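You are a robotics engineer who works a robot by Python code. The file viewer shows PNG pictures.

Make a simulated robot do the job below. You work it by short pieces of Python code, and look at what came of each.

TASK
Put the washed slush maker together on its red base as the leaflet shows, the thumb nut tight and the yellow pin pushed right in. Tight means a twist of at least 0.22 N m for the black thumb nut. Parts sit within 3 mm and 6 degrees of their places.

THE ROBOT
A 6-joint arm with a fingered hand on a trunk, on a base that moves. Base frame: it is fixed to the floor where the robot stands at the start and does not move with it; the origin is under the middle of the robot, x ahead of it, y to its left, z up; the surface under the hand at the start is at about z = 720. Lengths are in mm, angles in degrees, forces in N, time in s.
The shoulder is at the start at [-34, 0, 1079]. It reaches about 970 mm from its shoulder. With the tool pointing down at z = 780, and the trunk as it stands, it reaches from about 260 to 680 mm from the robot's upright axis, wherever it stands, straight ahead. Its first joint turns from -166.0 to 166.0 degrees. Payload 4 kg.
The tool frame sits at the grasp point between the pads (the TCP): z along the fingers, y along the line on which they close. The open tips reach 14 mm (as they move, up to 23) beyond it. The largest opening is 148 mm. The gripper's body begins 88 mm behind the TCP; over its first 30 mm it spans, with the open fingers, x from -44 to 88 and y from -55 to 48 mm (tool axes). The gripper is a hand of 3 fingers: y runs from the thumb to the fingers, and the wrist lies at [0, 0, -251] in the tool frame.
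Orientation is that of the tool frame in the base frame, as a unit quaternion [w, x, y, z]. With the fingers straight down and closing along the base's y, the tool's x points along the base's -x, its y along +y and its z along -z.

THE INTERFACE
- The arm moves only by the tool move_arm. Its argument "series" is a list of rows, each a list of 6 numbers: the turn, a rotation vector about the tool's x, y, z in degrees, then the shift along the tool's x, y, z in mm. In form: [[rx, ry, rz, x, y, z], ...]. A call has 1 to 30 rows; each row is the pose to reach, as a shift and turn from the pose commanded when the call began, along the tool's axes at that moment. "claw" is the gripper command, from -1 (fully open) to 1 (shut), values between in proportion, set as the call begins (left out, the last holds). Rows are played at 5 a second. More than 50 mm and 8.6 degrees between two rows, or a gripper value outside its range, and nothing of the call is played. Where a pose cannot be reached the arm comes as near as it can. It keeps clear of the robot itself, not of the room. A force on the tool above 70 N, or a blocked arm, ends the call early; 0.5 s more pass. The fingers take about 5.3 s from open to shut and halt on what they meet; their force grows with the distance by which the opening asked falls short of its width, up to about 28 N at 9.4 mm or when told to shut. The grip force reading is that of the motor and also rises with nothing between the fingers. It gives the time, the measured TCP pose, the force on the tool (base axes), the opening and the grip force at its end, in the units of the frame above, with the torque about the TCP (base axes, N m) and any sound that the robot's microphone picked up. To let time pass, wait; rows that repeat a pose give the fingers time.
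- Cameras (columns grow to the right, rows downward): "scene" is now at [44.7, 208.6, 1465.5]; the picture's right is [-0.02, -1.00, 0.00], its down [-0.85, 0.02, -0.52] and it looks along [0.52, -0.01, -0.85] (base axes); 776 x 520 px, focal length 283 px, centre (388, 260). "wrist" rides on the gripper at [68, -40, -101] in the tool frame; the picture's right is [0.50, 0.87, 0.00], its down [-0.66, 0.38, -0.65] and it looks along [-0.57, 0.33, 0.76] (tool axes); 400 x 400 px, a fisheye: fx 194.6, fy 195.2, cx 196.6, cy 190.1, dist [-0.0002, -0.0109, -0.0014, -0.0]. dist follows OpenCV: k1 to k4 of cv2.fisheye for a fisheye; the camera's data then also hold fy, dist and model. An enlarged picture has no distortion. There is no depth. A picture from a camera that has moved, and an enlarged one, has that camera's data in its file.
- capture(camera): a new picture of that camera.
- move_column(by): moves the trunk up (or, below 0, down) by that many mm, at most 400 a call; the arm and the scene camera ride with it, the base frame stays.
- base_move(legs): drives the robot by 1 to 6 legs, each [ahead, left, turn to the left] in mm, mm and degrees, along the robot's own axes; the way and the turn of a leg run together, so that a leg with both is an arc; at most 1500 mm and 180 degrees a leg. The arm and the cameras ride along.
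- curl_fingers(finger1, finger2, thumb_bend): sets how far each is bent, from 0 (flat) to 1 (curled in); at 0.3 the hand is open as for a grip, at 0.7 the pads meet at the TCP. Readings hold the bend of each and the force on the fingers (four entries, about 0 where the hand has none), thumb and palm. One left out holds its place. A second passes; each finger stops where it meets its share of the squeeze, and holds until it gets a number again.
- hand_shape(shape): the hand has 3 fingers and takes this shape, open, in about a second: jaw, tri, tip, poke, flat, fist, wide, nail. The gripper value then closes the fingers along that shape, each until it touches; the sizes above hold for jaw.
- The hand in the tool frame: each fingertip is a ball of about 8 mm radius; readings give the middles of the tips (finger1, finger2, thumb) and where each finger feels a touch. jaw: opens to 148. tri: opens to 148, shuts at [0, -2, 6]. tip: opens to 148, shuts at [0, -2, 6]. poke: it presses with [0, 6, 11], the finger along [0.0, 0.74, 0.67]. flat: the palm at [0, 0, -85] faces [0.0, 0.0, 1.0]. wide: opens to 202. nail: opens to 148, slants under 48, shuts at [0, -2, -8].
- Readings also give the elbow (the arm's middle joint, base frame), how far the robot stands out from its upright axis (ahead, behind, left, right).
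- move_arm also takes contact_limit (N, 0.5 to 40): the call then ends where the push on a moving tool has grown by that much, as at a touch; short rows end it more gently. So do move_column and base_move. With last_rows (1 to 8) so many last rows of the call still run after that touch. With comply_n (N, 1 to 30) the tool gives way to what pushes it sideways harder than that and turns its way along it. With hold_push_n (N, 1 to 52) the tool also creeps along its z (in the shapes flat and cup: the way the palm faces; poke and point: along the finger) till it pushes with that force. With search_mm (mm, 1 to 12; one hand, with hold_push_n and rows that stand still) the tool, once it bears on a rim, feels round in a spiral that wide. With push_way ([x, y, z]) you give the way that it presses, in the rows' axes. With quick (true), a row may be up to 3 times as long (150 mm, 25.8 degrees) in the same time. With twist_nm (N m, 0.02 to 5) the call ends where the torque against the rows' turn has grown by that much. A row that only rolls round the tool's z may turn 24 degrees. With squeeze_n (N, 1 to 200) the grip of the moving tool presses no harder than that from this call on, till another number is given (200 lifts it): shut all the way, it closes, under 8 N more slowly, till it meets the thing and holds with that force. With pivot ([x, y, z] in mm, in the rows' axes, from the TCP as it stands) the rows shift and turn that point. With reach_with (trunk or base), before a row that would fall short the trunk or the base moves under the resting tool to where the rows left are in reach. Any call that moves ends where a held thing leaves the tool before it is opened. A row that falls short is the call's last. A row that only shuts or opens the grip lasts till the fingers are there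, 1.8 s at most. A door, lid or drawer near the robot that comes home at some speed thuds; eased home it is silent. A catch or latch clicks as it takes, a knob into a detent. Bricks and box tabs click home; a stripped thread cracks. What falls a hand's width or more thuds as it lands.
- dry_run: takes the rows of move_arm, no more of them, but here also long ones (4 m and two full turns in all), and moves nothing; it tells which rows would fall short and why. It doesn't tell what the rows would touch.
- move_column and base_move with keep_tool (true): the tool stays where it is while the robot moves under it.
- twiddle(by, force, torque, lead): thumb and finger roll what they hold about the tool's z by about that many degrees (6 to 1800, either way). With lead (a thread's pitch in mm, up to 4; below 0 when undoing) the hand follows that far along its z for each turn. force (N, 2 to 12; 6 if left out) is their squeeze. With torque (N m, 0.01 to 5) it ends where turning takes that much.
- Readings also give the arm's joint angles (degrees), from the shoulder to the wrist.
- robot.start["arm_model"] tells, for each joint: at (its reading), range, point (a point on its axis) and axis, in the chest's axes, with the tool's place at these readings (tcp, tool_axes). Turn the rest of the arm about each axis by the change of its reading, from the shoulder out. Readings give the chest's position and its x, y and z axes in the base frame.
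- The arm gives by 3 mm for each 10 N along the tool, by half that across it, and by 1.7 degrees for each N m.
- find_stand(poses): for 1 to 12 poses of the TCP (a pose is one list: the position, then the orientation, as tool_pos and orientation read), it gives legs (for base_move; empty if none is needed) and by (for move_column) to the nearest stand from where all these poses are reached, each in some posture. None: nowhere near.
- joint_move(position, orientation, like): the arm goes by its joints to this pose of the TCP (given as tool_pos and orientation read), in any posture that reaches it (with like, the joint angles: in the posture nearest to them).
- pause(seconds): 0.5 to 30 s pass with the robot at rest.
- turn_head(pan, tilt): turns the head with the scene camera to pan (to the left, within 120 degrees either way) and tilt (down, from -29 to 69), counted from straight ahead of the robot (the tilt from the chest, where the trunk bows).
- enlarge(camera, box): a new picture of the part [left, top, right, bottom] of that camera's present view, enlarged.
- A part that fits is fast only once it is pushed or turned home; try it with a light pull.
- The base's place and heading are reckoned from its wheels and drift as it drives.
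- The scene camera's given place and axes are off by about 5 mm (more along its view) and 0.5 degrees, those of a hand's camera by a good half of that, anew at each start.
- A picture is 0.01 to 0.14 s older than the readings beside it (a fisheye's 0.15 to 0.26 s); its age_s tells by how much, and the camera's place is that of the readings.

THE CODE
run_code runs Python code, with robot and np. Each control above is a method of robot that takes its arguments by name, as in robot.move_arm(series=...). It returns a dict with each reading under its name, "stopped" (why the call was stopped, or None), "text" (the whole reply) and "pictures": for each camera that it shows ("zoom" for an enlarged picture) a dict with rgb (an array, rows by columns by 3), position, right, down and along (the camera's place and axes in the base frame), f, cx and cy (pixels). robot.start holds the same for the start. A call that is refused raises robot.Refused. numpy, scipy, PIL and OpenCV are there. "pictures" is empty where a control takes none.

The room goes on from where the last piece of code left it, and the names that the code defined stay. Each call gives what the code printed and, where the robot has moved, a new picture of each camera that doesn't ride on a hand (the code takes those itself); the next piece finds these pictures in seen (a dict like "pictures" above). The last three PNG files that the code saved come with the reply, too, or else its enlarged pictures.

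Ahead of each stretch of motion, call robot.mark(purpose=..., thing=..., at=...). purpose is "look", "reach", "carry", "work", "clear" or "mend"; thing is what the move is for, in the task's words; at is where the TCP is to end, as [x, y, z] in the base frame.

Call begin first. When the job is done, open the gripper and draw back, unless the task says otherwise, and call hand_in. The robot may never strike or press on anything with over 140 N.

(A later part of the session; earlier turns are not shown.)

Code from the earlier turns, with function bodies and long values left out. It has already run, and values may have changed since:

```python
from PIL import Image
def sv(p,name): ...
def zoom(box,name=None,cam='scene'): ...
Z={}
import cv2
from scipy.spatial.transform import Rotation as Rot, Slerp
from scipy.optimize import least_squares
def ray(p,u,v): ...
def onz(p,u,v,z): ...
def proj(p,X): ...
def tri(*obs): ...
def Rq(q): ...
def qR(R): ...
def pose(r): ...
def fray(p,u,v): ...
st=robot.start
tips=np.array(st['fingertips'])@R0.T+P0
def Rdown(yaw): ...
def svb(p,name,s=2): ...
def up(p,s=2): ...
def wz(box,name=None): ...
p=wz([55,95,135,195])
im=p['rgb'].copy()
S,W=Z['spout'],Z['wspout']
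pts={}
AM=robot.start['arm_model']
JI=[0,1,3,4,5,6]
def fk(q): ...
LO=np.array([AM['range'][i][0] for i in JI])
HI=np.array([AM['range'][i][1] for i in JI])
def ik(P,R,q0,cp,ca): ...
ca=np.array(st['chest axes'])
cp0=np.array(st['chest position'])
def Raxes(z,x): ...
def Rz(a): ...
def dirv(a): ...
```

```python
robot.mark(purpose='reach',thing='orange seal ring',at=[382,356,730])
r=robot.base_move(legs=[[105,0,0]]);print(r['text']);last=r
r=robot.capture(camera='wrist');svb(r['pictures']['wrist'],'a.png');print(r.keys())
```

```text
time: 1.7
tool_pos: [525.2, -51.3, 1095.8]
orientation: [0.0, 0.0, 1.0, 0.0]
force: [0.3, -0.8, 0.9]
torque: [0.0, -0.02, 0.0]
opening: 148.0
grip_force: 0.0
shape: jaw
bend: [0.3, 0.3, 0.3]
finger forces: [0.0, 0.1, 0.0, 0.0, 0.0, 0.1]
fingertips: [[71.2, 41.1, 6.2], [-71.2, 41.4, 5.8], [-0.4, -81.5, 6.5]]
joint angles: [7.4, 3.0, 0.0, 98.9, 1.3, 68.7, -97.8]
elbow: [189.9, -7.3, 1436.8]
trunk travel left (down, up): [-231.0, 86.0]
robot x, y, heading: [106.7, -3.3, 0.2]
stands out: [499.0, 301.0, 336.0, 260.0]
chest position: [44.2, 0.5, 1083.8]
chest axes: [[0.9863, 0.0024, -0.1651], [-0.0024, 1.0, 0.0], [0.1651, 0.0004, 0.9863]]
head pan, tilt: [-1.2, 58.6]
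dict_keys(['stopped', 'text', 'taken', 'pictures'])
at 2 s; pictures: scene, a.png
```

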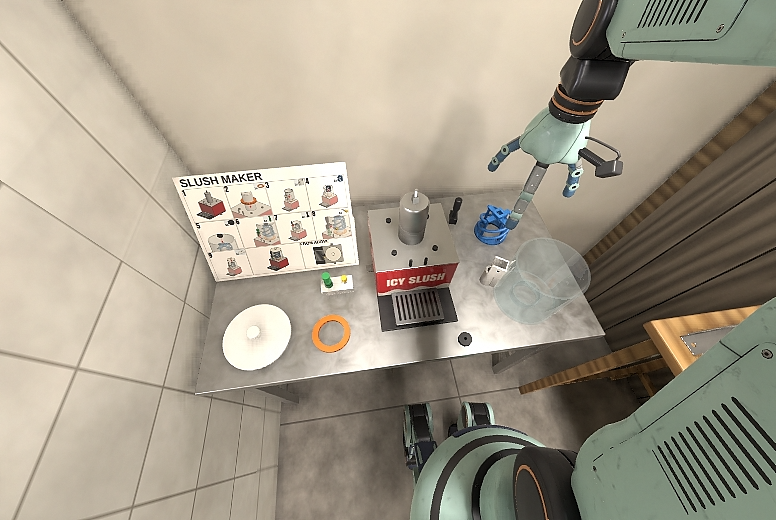

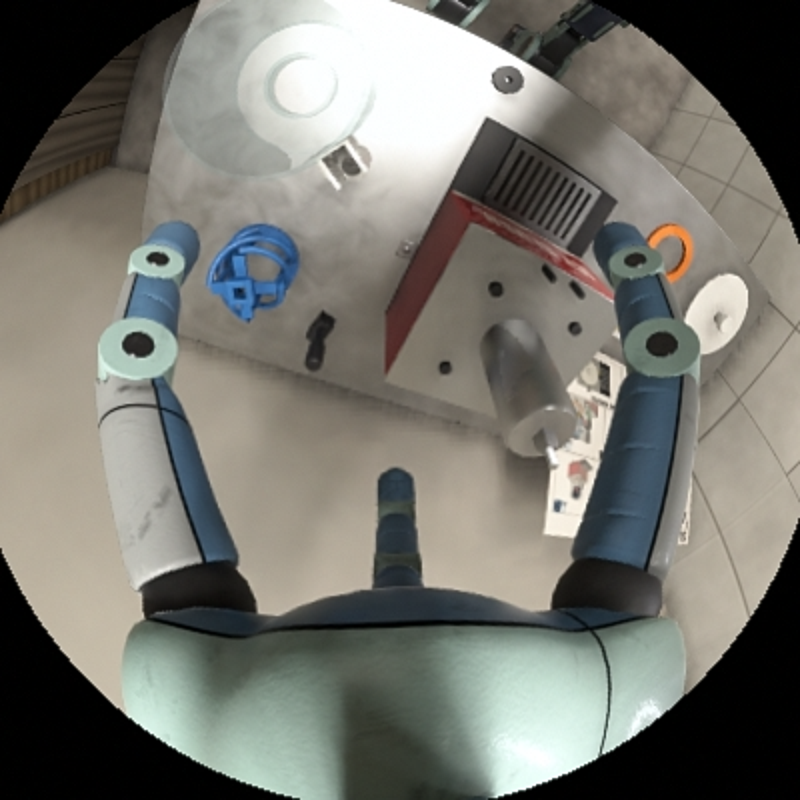

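```python
import time
def fproj(p,X):
    X=np.atleast_2d(X)-p['position'];x,y,z=X@p['right'],X@p['down'],X@p['along']
    rr=np.hypot(x,y);th=np.arctan2(rr,z);k=p['dist'];td=th*(1+k[0]*th**2+k[1]*th**4+k[2]*th**6+k[3]*th**8)
    return np.stack([p['cx']+p['f']*td*x/rr,p['cy']+p['fy']*td*y/rr],1)
def cap(cam): return robot.capture(camera=cam)['pictures'][cam]
def look(X,size,cam='wrist',name=None,full=None):
    p=full or cap(cam);X=np.array(X,float)
    d=np.linalg.norm(X-p['position'])
    if cam=='wrist':
        u,v=fproj(p,X)[0];h=max(size/2/d*p['f'],20);box=[u-h,v-h,u+h,v+h];Wd,H=400,400
    else:
        u,v=proj(p,X)[0];h=max(size/2/((X-p['position'])@p['along'])*p['f'],20);box=[u-1.49*h,v-h,u+1.49*h,v+h];Wd,H=776,520
    box=[int(max(0,box[0])),int(max(0,box[1])),int(min(Wd,box[2])),int(min(H,box[3]))]
    q=zoom(box,None,cam)
    if cam=='wrist': q=up(q)
    if name: sv(q,name)
    return q
V={}
def tiles(key,r):
    full=cap('wrist');T=[]
    for v in (10,90,170):
        for u in (35,110,190,265):
            try: T.append(zoom([u,v,u+100,v+100],None,'wrist'))
            except Exception as e: print(u,v,e)
    T.append(zoom([110,215,210,315],None,'wrist'));T.append(zoom([190,215,290,315],None,'wrist'))
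    V[key]=dict(full=full,T=T,pose=pose(r),cam='wrist')
t=time.time();tiles('w1',last);print(time.time()-t)
full=cap('scene');T=[]
for v in (155,225,295):
    for u in (170,275,380,485):
        T.append(zoom([u,v,u+130,v+87]))
V['s1']=dict(full=full,T=T,cam='scene');print(time.time()-t)
print({a:b for a,b in full.items() if a!='rgb'})
P,R=pose(last);w=V['w1']['full'];print(R.T@(w['position']-P))
V['w1']['T'].append(look([598,140,1005],90,name='a.png'))
V['w1']['T'].append(look([540,135,870],160,name='b.png'))
V['w1']['T'].append(look([540,-95,770],130,name='c.png'))
V['w1']['T'].append(look([770,-25,750],150));V['w1']['T'].append(look([728,-145,770],150))
```

```text
13.44486665725708
28.522615909576416
{'position': array([ 152. ,  208.8, 1465.6]), 'right': array([-0., -1.,  0.]), 'down': array([-0.9,  0. , -0.5]), 'along': array([ 0.5, -0. , -0.9]), 'f': 282.9, 'cx': 388.0, 'cy': 260.0, 'age_s': 0.022}
[  70.8  -38.9 -101.3]
at 2 s; pictures: a.png, b.png, c.png
```

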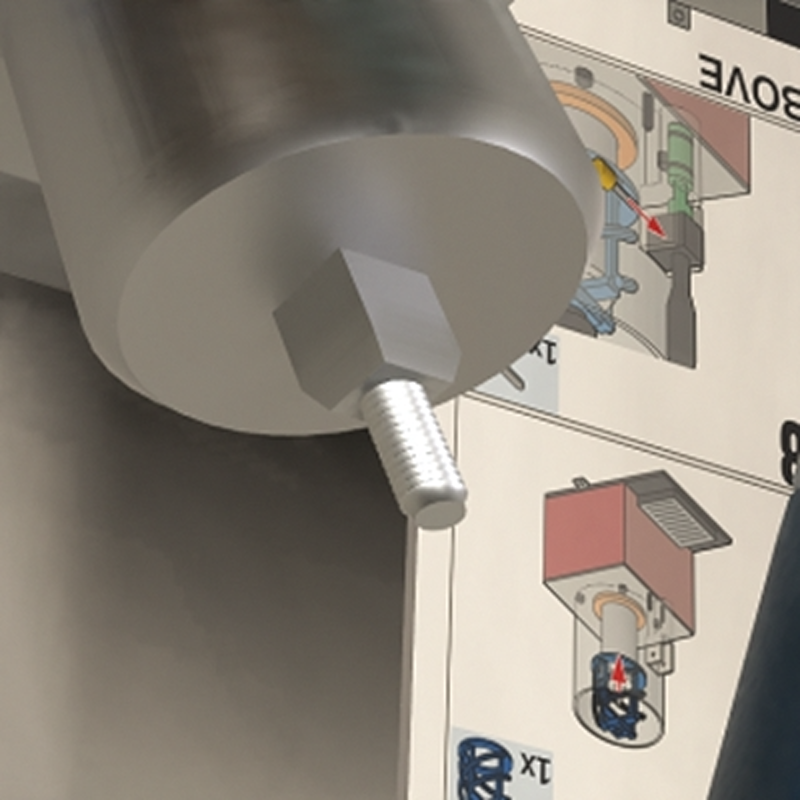

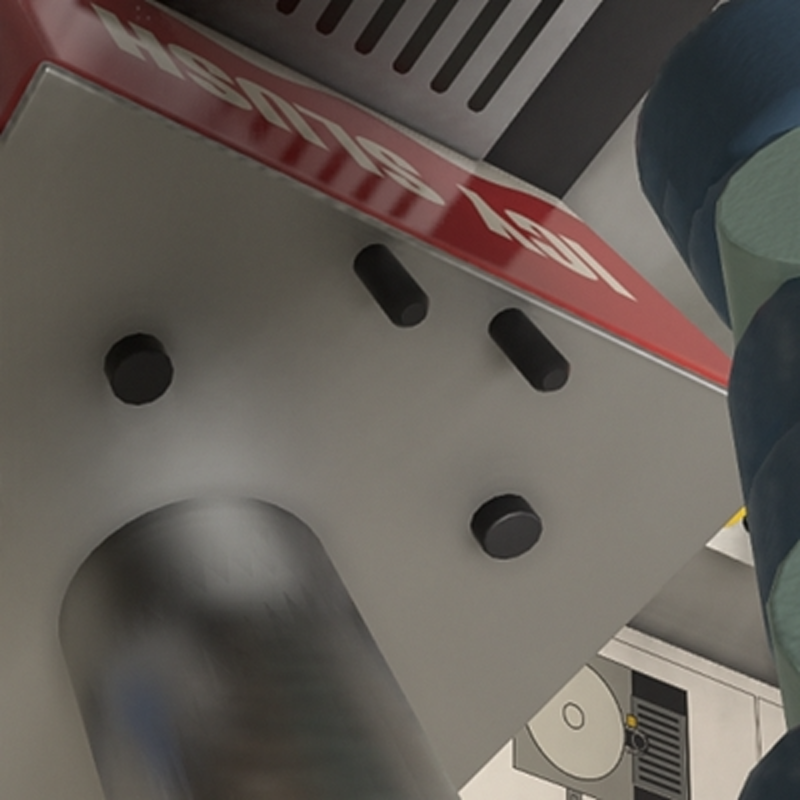

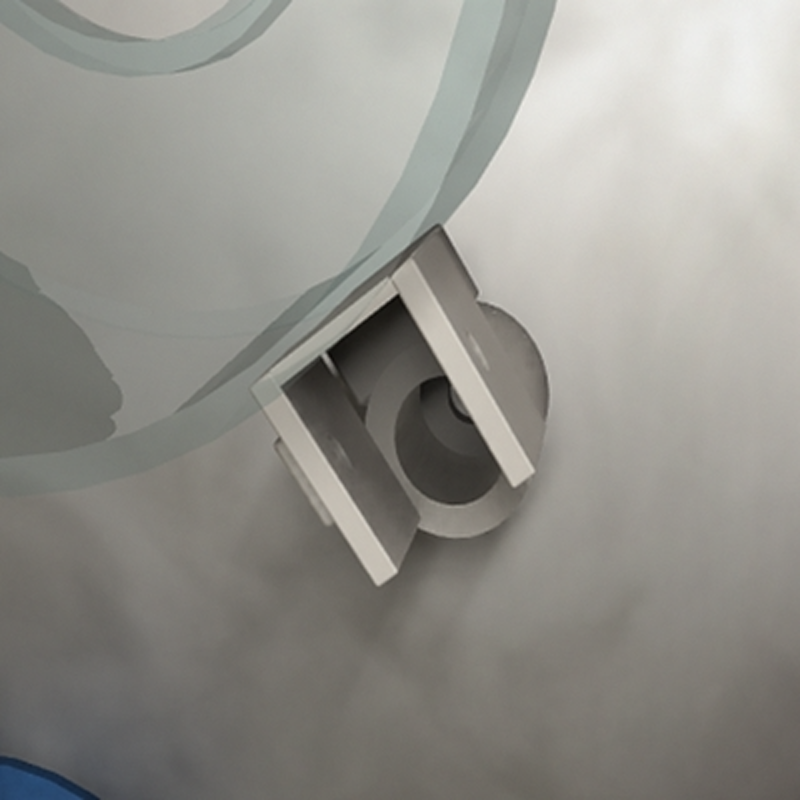

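```python
def camR(p): return np.stack([p['right'],p['down'],p['along']],1)
def orth(M):
    u,_,vt=np.linalg.svd(M);return u@vt
LOG=[]
def plan(P0,R0,wps,v=200,w=38,blend=40,ramp=0.5):
    Ps=[np.array(P0,float)]+[np.array(a,float) for a,b in wps];Rs=[R0]
    for a,b in wps: Rs.append(Rs[-1] if b is None else b)
    ts=[0]
    for i in range(1,len(Ps)):
        ang=np.degrees(Rot.from_matrix(Rs[i-1].T@Rs[i]).magnitude())
        ts.append(ts[-1]+max(np.linalg.norm(Ps[i]-Ps[i-1])/v,ang/w,1e-3))
    ts=np.array(ts);T=ts[-1];sl=Slerp(ts,Rot.from_matrix(Rs));Ps=np.array(Ps)
    def at(s):
        h=min(blend/v,s,T-s);ss=np.clip(s+np.linspace(-h,h,9),0,T)
        return np.array([np.interp(ss,ts,Ps[:,k]).mean() for k in range(3)]),sl(ss).mean().as_matrix()
    ra=min(ramp,T);n=max(1,int(np.ceil((T+ra)/0.2)));tt=np.linspace(0,T+ra,400)
    vel=np.minimum(1,np.minimum(tt,T+ra-tt)/ra);s=np.r_[0,np.cumsum((vel[1:]+vel[:-1])/2)];s*=T/s[-1]
    return [at(min(T,np.interp((i+1)/n*(T+ra),tt,s))) for i in range(n)]
def torows(P0,R0,ps): return [[float(x) for x in np.r_[Rot.from_matrix(R0.T@R).as_rotvec(degrees=True),R0.T@(P-P0)]] for P,R in ps]
def yawof(R): return np.degrees(np.arctan2(-R[1,0],-R[0,0]))
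def brief(r):
    P,R=pose(r)
    print('t',r['time'],'P',P,'yaw %.1f'%yawof(R),'z',np.round(R[:,2],3).tolist(),'F',r['force'],'T',r['torque'],'open',r['opening'],'gf',r['grip_force'],'stop',r['stopped'])
    print('   tips',r['fingertips'],'ff',r['finger forces'],'q',r['joint angles'])
    std={'time','tool_pos','orientation','force','torque','opening','grip_force','shape','bend','finger forces','fingertips','joint angles','elbow','trunk travel left (down, up)','robot x, y, heading','stands out','chest position','chest axes','head pan, tilt'}
    for l in r['text'].split('\n'):
        if l.split(':')[0] not in std: print('   >',l)
CMD=[pose(last)[0],pose(last)[1]]
def go(wps,v=200,w=38,blend=40,ramp=0.5,hold=0,dry=False,**kw):
    global last
    ps=plan(CMD[0],CMD[1],wps,v,w,blend,ramp);ps+= [ps[-1]]*hold
    if dry:
        k=int(np.ceil(len(ps)/29));print(len(ps),robot.dry_run(series=torows(CMD[0],CMD[1],ps[::k]+[ps[-1]]))['text']);return
    while ps:
        ch,ps=ps[:30],ps[30:]
        r=robot.move_arm(series=torows(CMD[0],CMD[1],ch),**kw);last=r
        if r['stopped']:
            CMD[:]=pose(r);break
        CMD[:]=ch[-1]
    brief(r);return r
def claw(op): return 1-2*op/148
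def note():
    w=cap('wrist');P,R=pose(last);LOG.append((CMD[0].copy(),CMD[1].copy(),P,R,w['position'],orth(camR(w))))
    print('cam in tool (read)',R.T@(w['position']-P),'(cmd)',CMD[1].T@(w['position']-CMD[0]));return w
note()
robot.mark(purpose='reach',thing='orange seal ring',at=[382,356,730])
r=go([([455,160,1030],Rdown(-30))],claw=claw(126));print(r['pictures'].keys())
w=note();svb(w,'a.png');tiles('w2',r)
```

```text
cam in tool (read) [  70.8  -38.9 -101.3] (cmd) [  70.8  -38.9 -101.3]
t 3.9 P [ 454.6  159.5 1030. ] yaw -29.8 z [0.0, 0.0, -1.0] F [0.2, -0.2, 0.3] T [-0.03, 0.0, -0.01] open 123.5 gf 0.1 stop None
   tips [[61.2, 35.6, 6.5], [-61.0, 34.9, 6.3], [0.0, -71.6, 6.4]] ff [0.1, 0.0, 0.1, 0.1, 0.0, 0.0] q [-25.1, 1.4, 0.0, 113.7, -4.9, 56.4, -32.6]
   > joints allow a turn about the tool's z of: [200.0, -140.0]
dict_keys([])
cam in tool (read) [  69.9  -39.9 -101.3] (cmd) [  69.9  -40.8 -101.3]
at 4 s; pictures: scene, a.png
```

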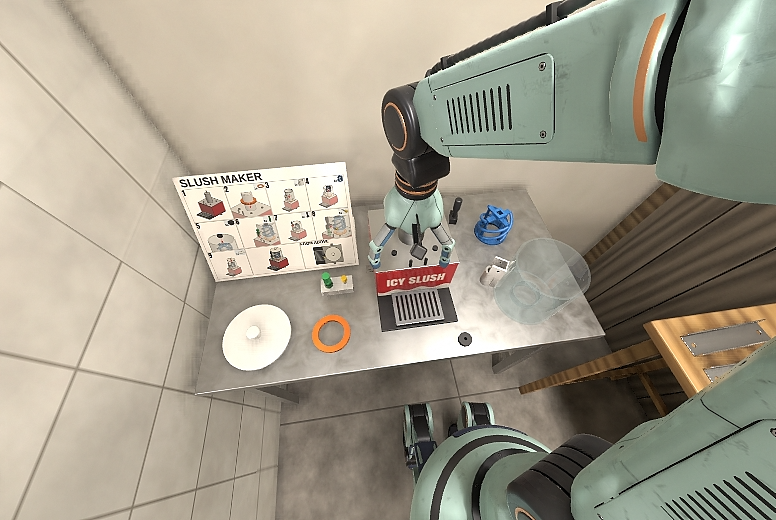

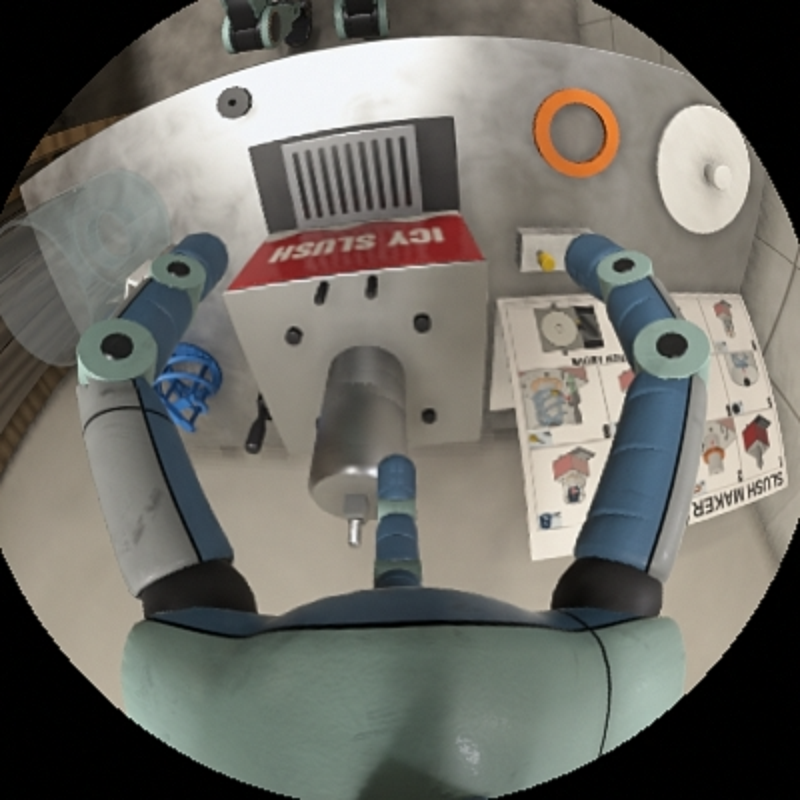

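```python
for X,s in [([598,140,1005],90),([520,130,870],130),([382,356,710],150),([357,4,725],120),([528,325,750],120),([385,553,730],200)]:
    V['w2']['T'].append(look(X,s,full=w))
r=go([([384,354,830],Rdown(-60))])
w=note();svb(w,'a.png');tiles('w3',r)
V['w3']['T'].append(look([382,356,710],140,name='b.png'))
V['w3']['T'].append(look([530,350,745],130,name='c.png'))
V['w3']['T'].append(look([598,140,1005],110))
V['w3']['T'].append(look([520,130,870],130))
```

```text
t 6.3 P [382.7 353.2 829.3] yaw -59.7 z [-0.003, 0.002, -1.0] F [0.0, -0.3, 0.9] T [0.01, 0.0, 0.05] open 123.5 gf 0.2 stop None
   tips [[61.2, 35.6, 6.5], [-61.0, 34.9, 6.3], [0.0, -71.6, 6.4]] ff [0.1, 0.0, 0.0, 0.0, 0.0, 0.0] q [-49.1, 30.8, 0.0, 111.4, -13.3, 32.3, 29.8]
   > joints allow a turn about the tool's z of: [140.0, -200.0]
cam in tool (read) [  69.3  -40.  -101.7] (cmd) [  68.7  -41.6 -101.3]
at 6 s; pictures: scene, a.png, b.png, c.png
```

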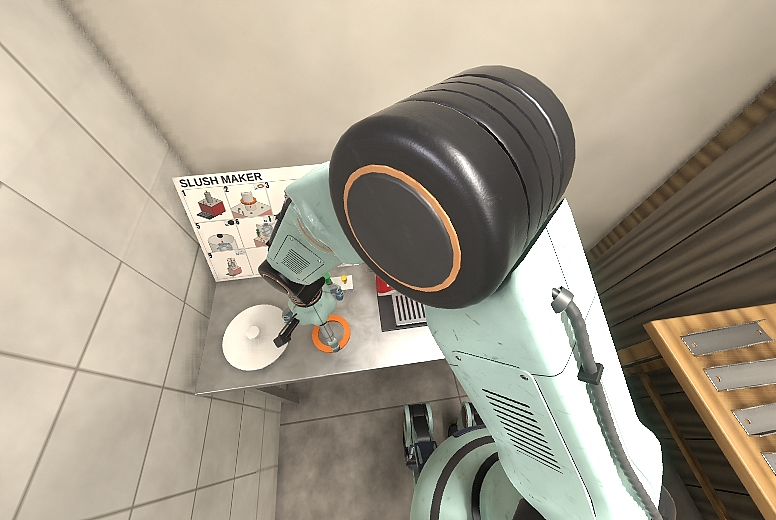

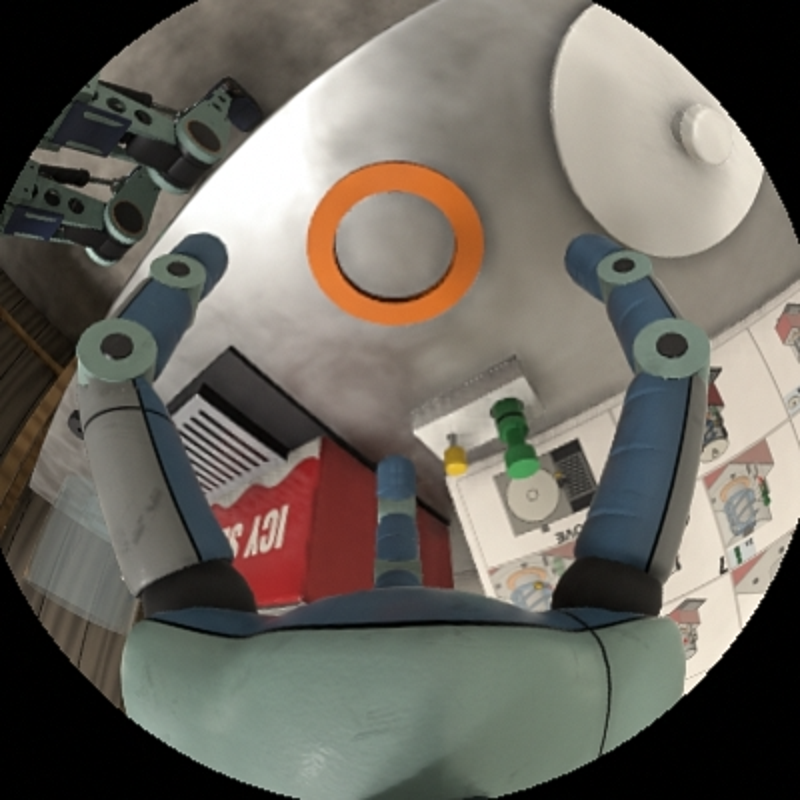

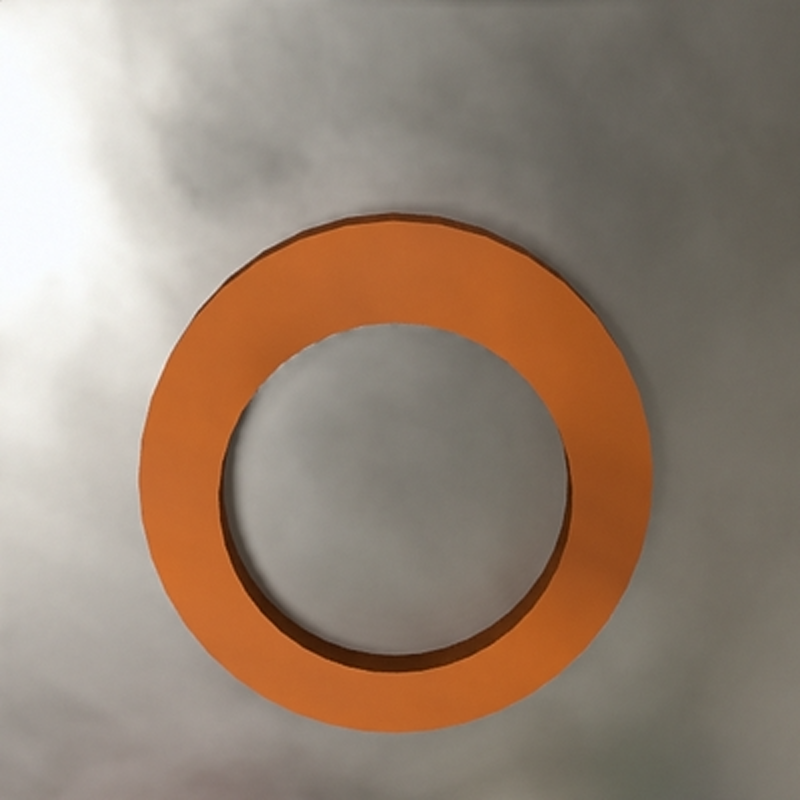

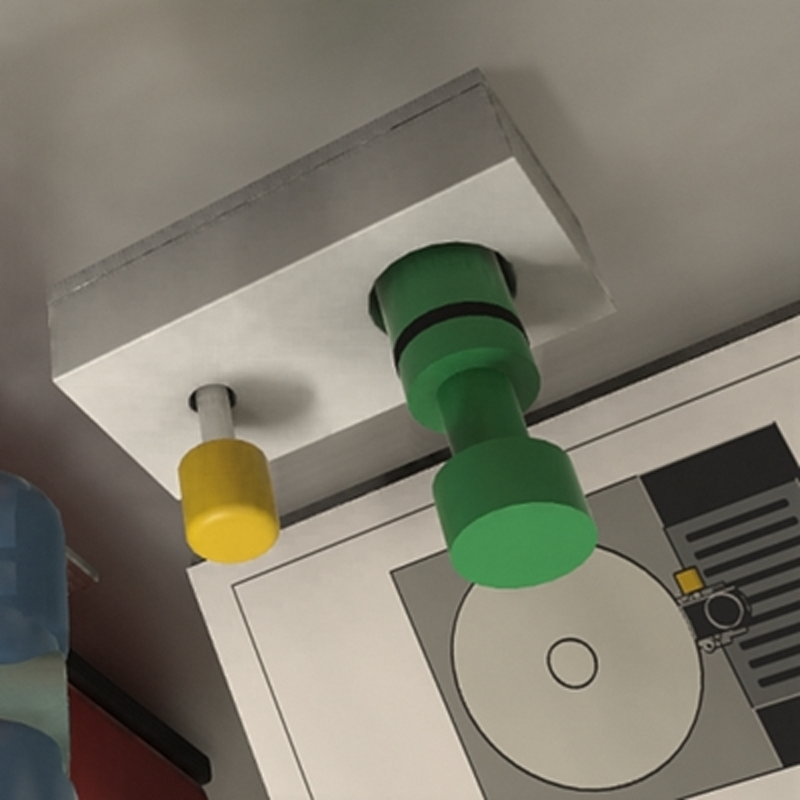

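```python
sift=cv2.SIFT_create(contrastThreshold=0.02)
def feats(key):
    D=[];ds=[];ff=[]
    for p in V[key]['T']:
        k,d=sift.detectAndCompute(cv2.cvtColor(p['rgb'],cv2.COLOR_RGB2GRAY),None)
        if d is None: continue
        for kk,dd in zip(k,d):
            if kk.size/p['f']>0.03: continue
            D.append(ray(p,kk.pt[0]+.25,kk.pt[1]+.25)[1]);ds.append(dd)
    V[key]['D']=np.array(D);V[key]['des']=np.array(ds)
for k in V: feats(k);print(k,len(V[k]['D']))
def match(a,b):
    A,Bv=V[a],V[b];oa,ob=A['full']['position'],Bv['full']['position'];t=ob-oa;t/=np.linalg.norm(t)
    n=np.cross(t,A['D']);n/=np.linalg.norm(n,axis=1)[:,None]
    ok=np.abs(n@Bv['D'].T)<0.03
    dm=np.sqrt(np.maximum(0,(A['des']**2).sum(1)[:,None]+(Bv['des']**2).sum(1)[None]-2*A['des']@Bv['des'].T));dm[~ok]=1e4
    out=[]
    for i in range(len(dm)):
        j=dm[i].argmin()
        if dm[i,j]>250 or dm[:,j].argmin()!=i: continue
        far=Bv['D']@Bv['D'][j]<np.cos(0.01)
        if dm[i,j]>0.7*dm[i,far].min(): continue
        da,db=A['D'][i],Bv['D'][j];s=np.linalg.lstsq(np.stack([da,-db],1),ob-oa,rcond=None)[0]
        X=(oa+s[0]*da+ob+s[1]*db)/2
        if s.min()>100 and 680<X[2]<1050 and 200<X[0]<900: out.append((a,da,b,db,X))
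    return out
M=[]
import itertools
for a,b in itertools.combinations(V,2):
    m=match(a,b);print(a,b,len(m));M+=m
for l in LOG: print(np.round(Rot.from_matrix(l[3].T@l[5]).as_euler('zxz',degrees=True),2))
```

```text
w1 5297
s1 3306
w2 4308
w3 3960
w1 s1 120
w1 w2 240
w1 w3 92
s1 w2 352
s1 w3 104
w2 w3 121
[ 180.    40.8 -120.1]
[ 180.    40.8 -119.9]
[ 179.8   40.9 -120. ]
at 6 s; pictures: none, as the robot has not moved
```

```python
CAL={'wrist':np.zeros(6),'scene':np.zeros(6)};VC={}
def corr(full,c,vc=None):
    Rc=orth(camR(full));dR=Rot.from_rotvec(Rc@np.radians(c[3:])).as_matrix();o=full['position']+Rc@c[:3]
    if vc is not None: dR=Rot.from_rotvec(np.radians(vc[3:])).as_matrix()@dR;o=o+vc[:3]
    return o,dR
def BA(M,sp=0.3,sr=0.05,verbose=True):
    keys=sorted({m[0] for m in M}|{m[2] for m in M});ia=np.array([keys.index(m[0]) for m in M]);ib=np.array([keys.index(m[2]) for m in M])
    DA=np.array([m[1] for m in M]);DB=np.array([m[3] for m in M]);X=np.array([m[4] for m in M])
    def epi(x):
        c={'wrist':x[:6],'scene':x[6:12]};cs=[corr(V[k]['full'],c[V[k]['cam']],x[12+6*i:18+6*i]) for i,k in enumerate(keys)]
        O=np.array([a for a,b in cs]);Rr=np.array([b for a,b in cs])
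        da=np.einsum('nij,nj->ni',Rr[ia],DA);db=np.einsum('nij,nj->ni',Rr[ib],DB);n=np.cross(da,db);n/=np.linalg.norm(n,axis=1)[:,None]
        return ((O[ib]-O[ia])*n).sum(1)/np.hypot(np.linalg.norm(X-O[ia],axis=1),np.linalg.norm(X-O[ib],axis=1))
    sig=np.r_[[2]*3,[.3]*3,[5]*3,[.5]*3,np.tile([sp]*3+[sr]*3,len(keys))];x=np.zeros(len(sig))
    for s in [0.005,0.002,0.0008,0.0005]:
        def f(x):
            e=epi(x)/s;return np.r_[np.sign(e)*np.sqrt(np.log1p(e*e)),x/sig]
        so=least_squares(f,x);x=so.x
    e=epi(x);cov=np.linalg.inv(so.jac.T@so.jac)
    if verbose:
        print('med',np.median(np.abs(e)),'inl',(np.abs(e)<0.001).mean())
        print('wrist',x[:6].round(2).tolist(),'+-',np.sqrt(np.diag(cov))[:6].round(2).tolist());print('scene',x[6:12].round(2).tolist())
        for i,k in enumerate(keys): print(k,x[12+6*i:18+6*i].round(2).tolist())
    return x,keys
x,keys=BA(M,0.02,0.003);x,keys=BA(M)
Rct=orth(np.mean([l[3].T@l[5] for l in LOG],0));print('cam in tool',np.array([69.9,-39.7,-101])+Rct@x[:3])
```

```text
med 0.0002539909512852007 inl 0.7278911564625851
wrist [-2.23, -6.15, -7.23, -0.29, -0.16, 0.82] +- [0.92, 1.32, 1.46, 0.04, 0.08, 0.08]
scene [6.82, 10.24, -12.54, 0.63, -0.13, 1.09]
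s1 [-0.0, -0.0, 0.0, 0.0, -0.0, -0.0]
w1 [0.01, 0.0, 0.01, 0.0, -0.0, -0.0]
w2 [-0.02, -0.0, -0.02, -0.0, 0.0, 0.0]
w3 [0.01, 0.0, 0.0, 0.0, -0.0, -0.0]
med 0.00018395869615480732 inl 0.7968901846452867
wrist [-1.99, -0.47, -1.77, 0.15, 0.05, 0.49] +- [1.36, 1.56, 1.59, 0.07, 0.12, 0.13]
scene [2.18, 0.61, -5.21, 0.15, 0.16, 0.52]
s1 [-0.01, -0.01, 0.01, 0.0, -0.0, -0.01]
w1 [0.13, -0.07, -0.08, 0.05, 0.03, -0.14]
w2 [-0.15, 0.14, -0.07, -0.15, 0.03, 0.17]
w3 [0.01, -0.07, 0.18, 0.07, -0.08, -0.04]
cam in tool [  70.2  -42.2 -102. ]
at 6 s; pictures: none, as the robot has not moved
```

```python
x,keys=BA(M,0.5,0.15)
def setcal(x,keys):
    CAL['wrist']=x[:6];CAL['scene']=x[6:12]
    for i,k in enumerate(keys): VC[k]=x[12+6*i:18+6*i]
setcal(x,keys)
def fix(p,cam='wrist',key=None):
    o,dR=corr(p,CAL[cam],VC.get(key));q=dict(p);q['position']=o;Rc=dR@orth(camR(p));q['right'],q['down'],q['along']=Rc.T;return q
from scipy.ndimage import map_coordinates,gaussian_filter1d
def TT(key): return [fix(p,V[key]['cam'],key) for p in V[key]['T']]
def sample(T,X):
    out=np.zeros((len(X),3));best=np.zeros(len(X))
    for p in T:
        uv=proj(p,X)-.5;H,Wd=p['rgb'].shape[:2];fe=p['f']/(2 if H==800 else 1)
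        ok=((X-p['position'])@p['along']>0)&(uv[:,0]>1)&(uv[:,0]<Wd-2)&(uv[:,1]>1)&(uv[:,1]<H-2)&(fe>best)
        if ok.any():
            for c in range(3): out[ok,c]=map_coordinates(p['rgb'][...,c].astype(np.float32),uv[ok][:,::-1].T,order=1)
            best[ok]=fe
    return out
def ortho(T,C,size,n=500,grid=10,ex=(0,-1,0),ey=(-1,0,0)):
    g=(np.arange(n)+.5-n/2)*size/n;U,Vv=np.meshgrid(g,g)
    X=np.array(C,float)+U.reshape(-1,1)*np.array(ex)+Vv.reshape(-1,1)*np.array(ey)
    im=np.ascontiguousarray(sample(T,X).reshape(n,n,3).astype(np.uint8))
    if grid:
        k=int(size/2/grid)
        for i in range(-k,k+1):
            for j in range(-k,k+1): cv2.circle(im,(int(n/2+i*grid*n/size),int(n/2+j*grid*n/size)),2 if i==j==0 else 1,(255,0,255),-1)
    return im
def edges(T,C,rad,win=4,angs=None,fun=None,sign=0):
    angs=np.arange(0,360,5) if angs is None else np.array(angs);s=np.arange(-win,win,0.1);D=np.array([dirv(a) for a in angs])
    X=np.array(C,float)+D[:,None,:]*(rad+s)[None,:,None];I=sample(T,X.reshape(-1,3)).reshape(len(angs),len(s),3)
    if fun is not None: I=fun(I)[...,None]
    g=gaussian_filter1d(I,3,axis=1,order=1);g=np.linalg.norm(g,axis=2) if sign==0 else sign*g.sum(2)
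    return X[np.arange(len(angs)),g.argmax(1)]
def fitcirc(obs,C,rad,fixz=False,fixr=False):
    def f(x):
        z=C[2] if fixz else x[2];r_=rad if fixr else x[3];o=[]
        for O,E in obs:
            Y=O+(E-O)*((z-O[2])/(E[:,2]-O[2]))[:,None];o.append(np.hypot(Y[:,0]-x[0],Y[:,1]-x[1])-r_)
        return np.concatenate(o)
    s=least_squares(f,[*C,rad],loss='cauchy',f_scale=0.3);return s.x,round(float(np.median(np.abs(s.fun))),2)
def row(ims,name): Image.fromarray(np.concatenate(ims,1)).save(name)
row([ortho(TT(k),[386,357,712],130) for k in ['s1','w2','w3']],'a.png')
row([ortho(TT(k),[598,140,982],90) for k in ['s1','w1','w2']],'b.png')
row([ortho(TT(k),[560,135,858],180) for k in ['s1','w1','w2']],'c.png')
```

```text
med 0.00017814655040649424 inl 0.7978620019436345
wrist [-1.64, 1.15, -0.57, 0.06, 0.06, 0.41] +- [1.44, 1.72, 1.67, 0.15, 0.15, 0.15]
scene [0.66, -0.51, -3.15, 0.21, 0.24, 0.4]
s1 [-0.01, -0.01, 0.03, -0.0, -0.02, -0.04]
w1 [0.16, -0.05, -0.09, 0.02, 0.08, -0.18]
w2 [-0.13, 0.26, -0.03, -0.19, 0.06, 0.18]
w3 [-0.08, -0.24, 0.19, 0.13, -0.2, -0.06]
at 6 s; pictures: a.png, b.png, c.png
```

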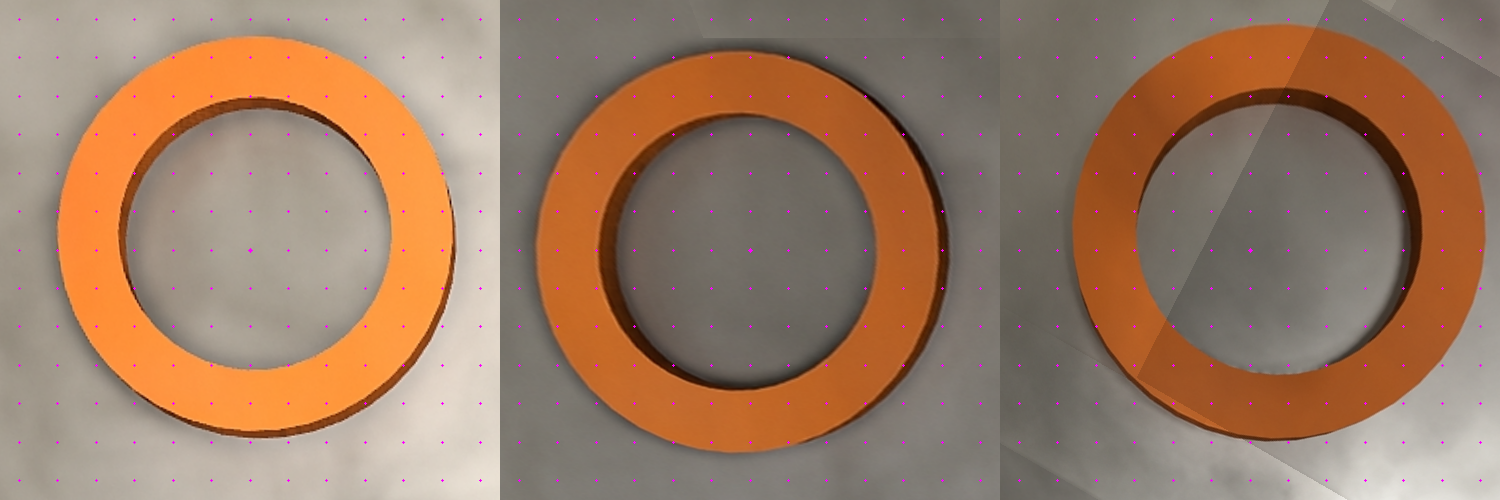

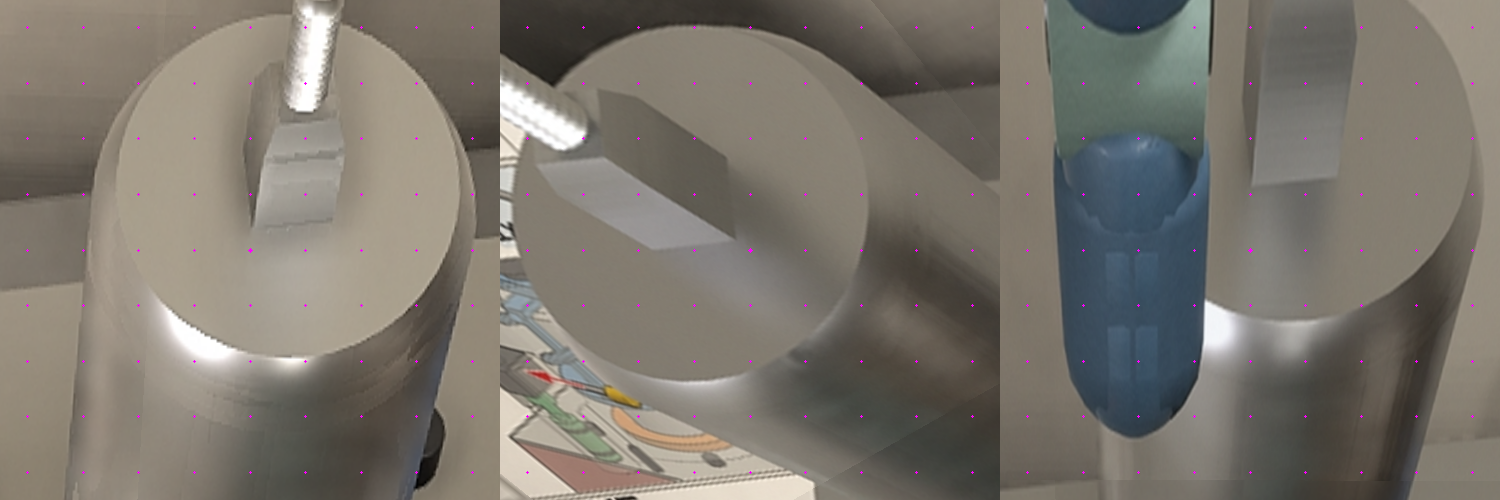

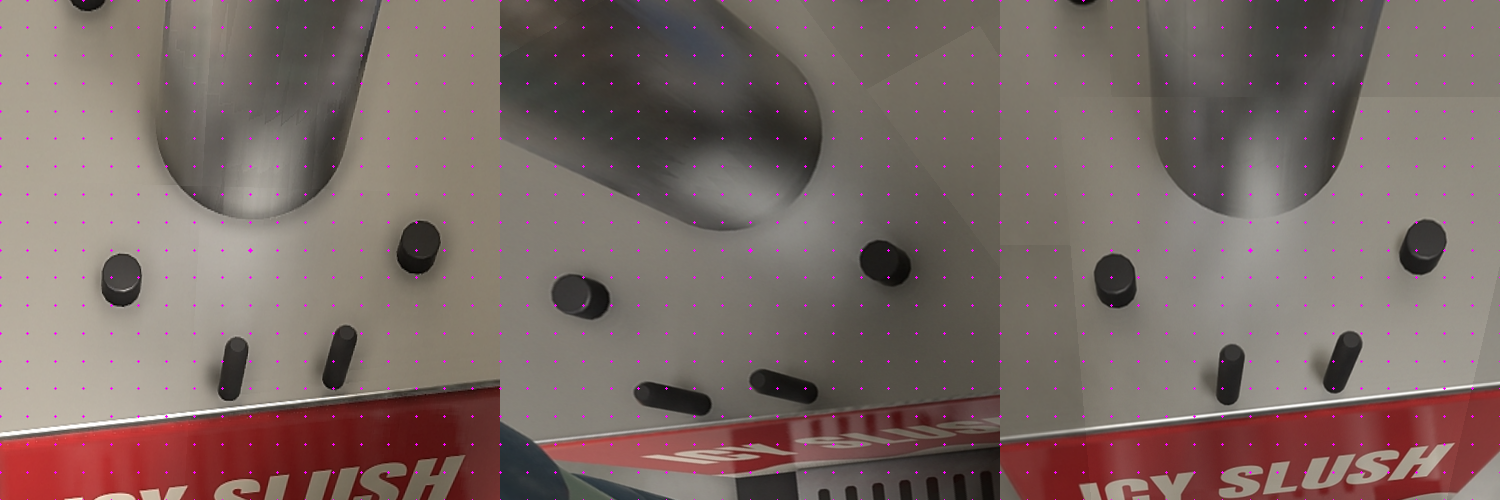

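```python
def multi(keys,C,rad,angs=None,wins=(3,1.5),**kw):
    x=np.r_[C,rad]
    fk_={k:kw.pop(k) for k in ['fixz','fixr'] if k in kw}
    for win in wins:
        obs=[]
        for i,k in enumerate(keys):
            T=TT(k) if isinstance(k,str) else k
            obs.append((T[0]['position'],edges(T,x[:3],x[3],win,None if angs is None else angs[i],**kw)))
        x,e=fitcirc(obs,x[:3],x[3],**fk_)
    print('fit',x,e,'| each',[fitcirc([o],x[:3],x[3],fixz=True)[0][[0,1,3]] for o in obs]);return x
orange=lambda I:I[...,0]-I[...,2]
xr=multi(['s1','w2','w3'],[385.5,352.5,726],50.3,fun=orange,sign=-1)
xi=multi(['s1','w2','w3'],xr[:3],35,fun=orange,sign=1)
xc=multi(['s1','w1','w2'],[597,135,996],30,angs=[range(0,360,5),range(100,400,5),range(170,300,4)])
row([ortho(TT(k),xr[:3],130) for k in ['s1','w2','w3']],'a.png')
row([ortho(TT(k),xc[:3],90) for k in ['s1','w1','w2']],'b.png')
row([ortho(TT(k),[560,135,872],180) for k in ['s1','w1','w2']],'c.png')
```

```text
fit [385.2 352.6 727.8  50.1] 0.11 | each [array([385.2, 352.6,  50.2]), array([385.1, 352.5,  50.3]), array([385.3, 352.4,  49.9])]
fit [385.1 352.5 728.1  34.6] 0.1 | each [array([385.2, 352.6,  34.7]), array([385.1, 352.5,  34.7]), array([385.2, 352.4,  34.5])]
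fit [596.6 135.3 995.7  30.1] 0.19 | each [array([596.5, 135.3,  30. ]), array([596.8, 135.4,  30.1]), array([595.6, 134.9,  29.7])]
at 6 s; pictures: a.png, b.png, c.png
```

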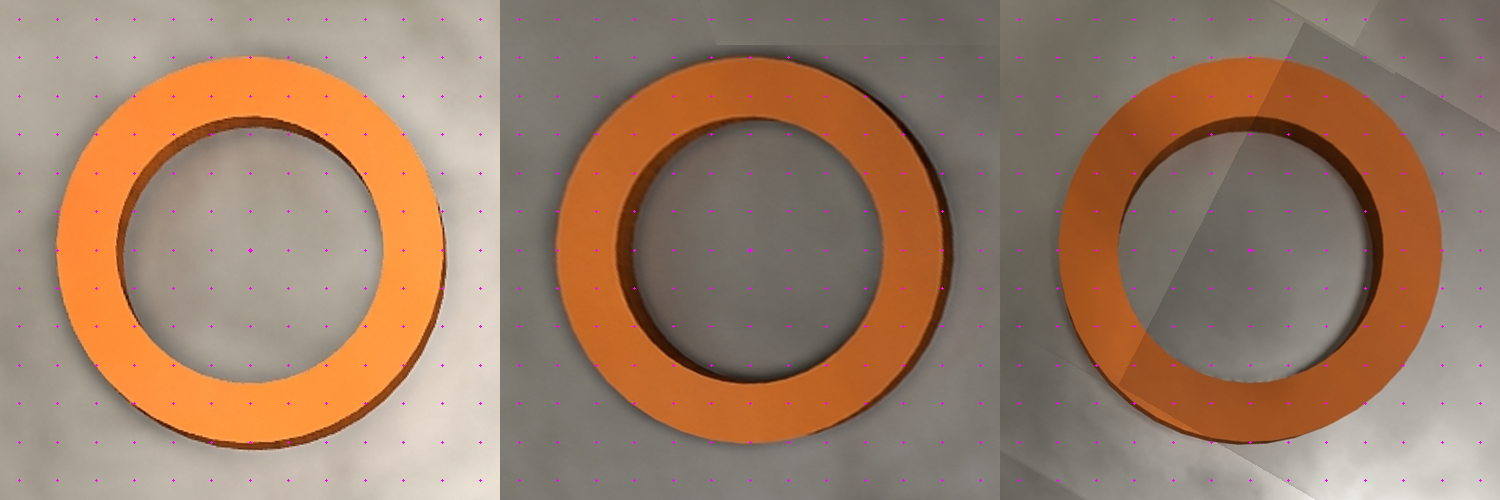

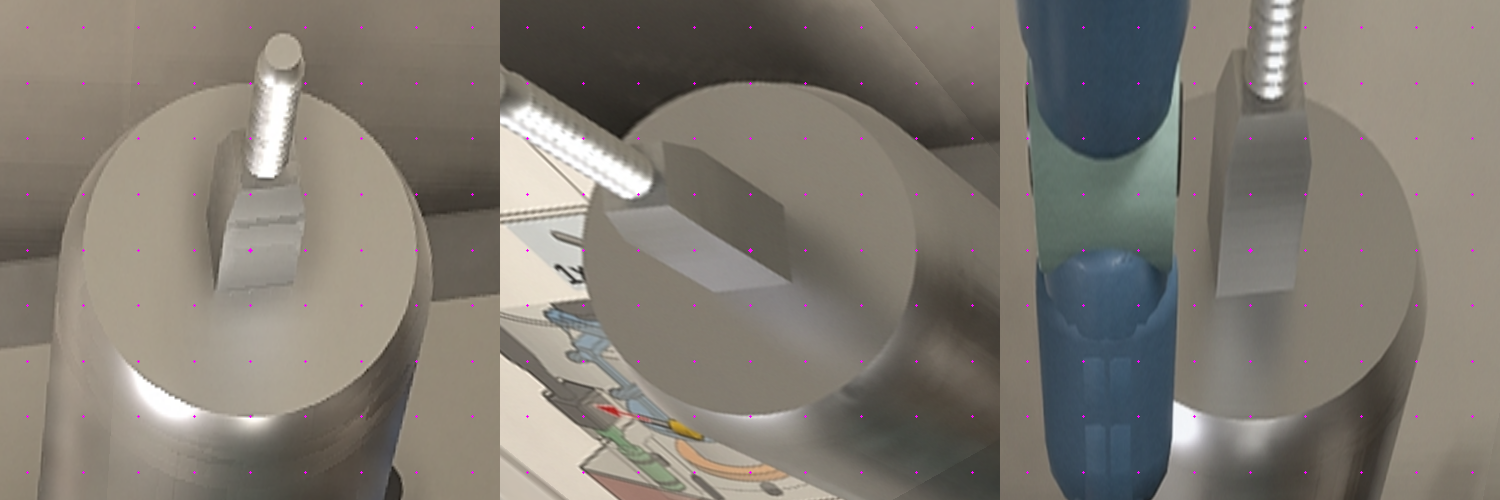

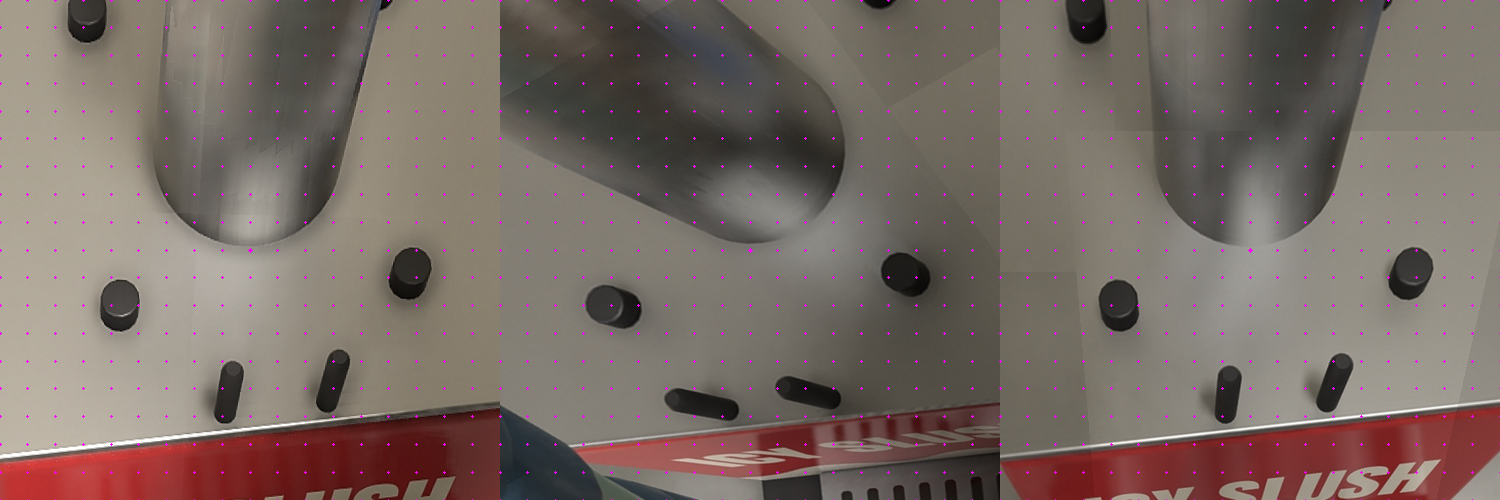

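```python
robot.mark(purpose='reach',thing='orange seal ring',at=[385,352.5,735])
r=go([([386.2,353.2,748],None)],v=150)
r=go([([386.2,353.2,733],None)],v=10,ramp=0.2,contact_limit=3)
w=note();svb(w,'a.png');look([385,352,728],150,name='b.png');
```

```text
t 7.8 P [384.2 353.8 747.3] yaw -59.7 z [-0.002, 0.004, -1.0] F [0.6, 0.1, 0.6] T [-0.01, -0.02, 0.0] open 123.5 gf 0.0 stop None
   tips [[61.2, 35.6, 6.5], [-61.0, 34.9, 6.3], [0.0, -71.6, 6.4]] ff [0.0, 0.0, 0.0, 0.0, 0.0, 0.0] q [-47.6, 41.4, 0.0, 109.7, -17.3, 23.5, 33.0]
   > joints allow a turn about the tool's z of: [140.0, -200.0]
t 10.2 P [385.6 351.8 733.1] yaw -59.5 z [-0.002, 0.004, -1.0] F [-0.3, -0.4, -0.1] T [0.01, -0.04, -0.01] open 123.5 gf 0.0 stop stopped in row 9: the force on the tool changed by as much as was asked; the commanded pose now lies on the row's line, as far along as the tool got
   tips [[60.6, 35.7, 5.5], [-61.0, 34.9, 6.3], [0.0, -71.6, 6.4]] ff [0.2, 0.2, 0.0, 0.0, 0.0, 0.0] q [-47.4, 43.1, 0.0, 109.3, -18.3, 22.2, 33.8]
   > joints allow a turn about the tool's z of: [140.0, -200.0]
   > stopped in row 9: the force on the tool changed by as much as was asked; the commanded pose now lies on the row's line, as far along as the tool got
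cam in tool (read) [  70.4  -39.  -102.1] (cmd) [  70.4  -39.  -102.1]
at 10 s; pictures: scene, a.png, b.png
```

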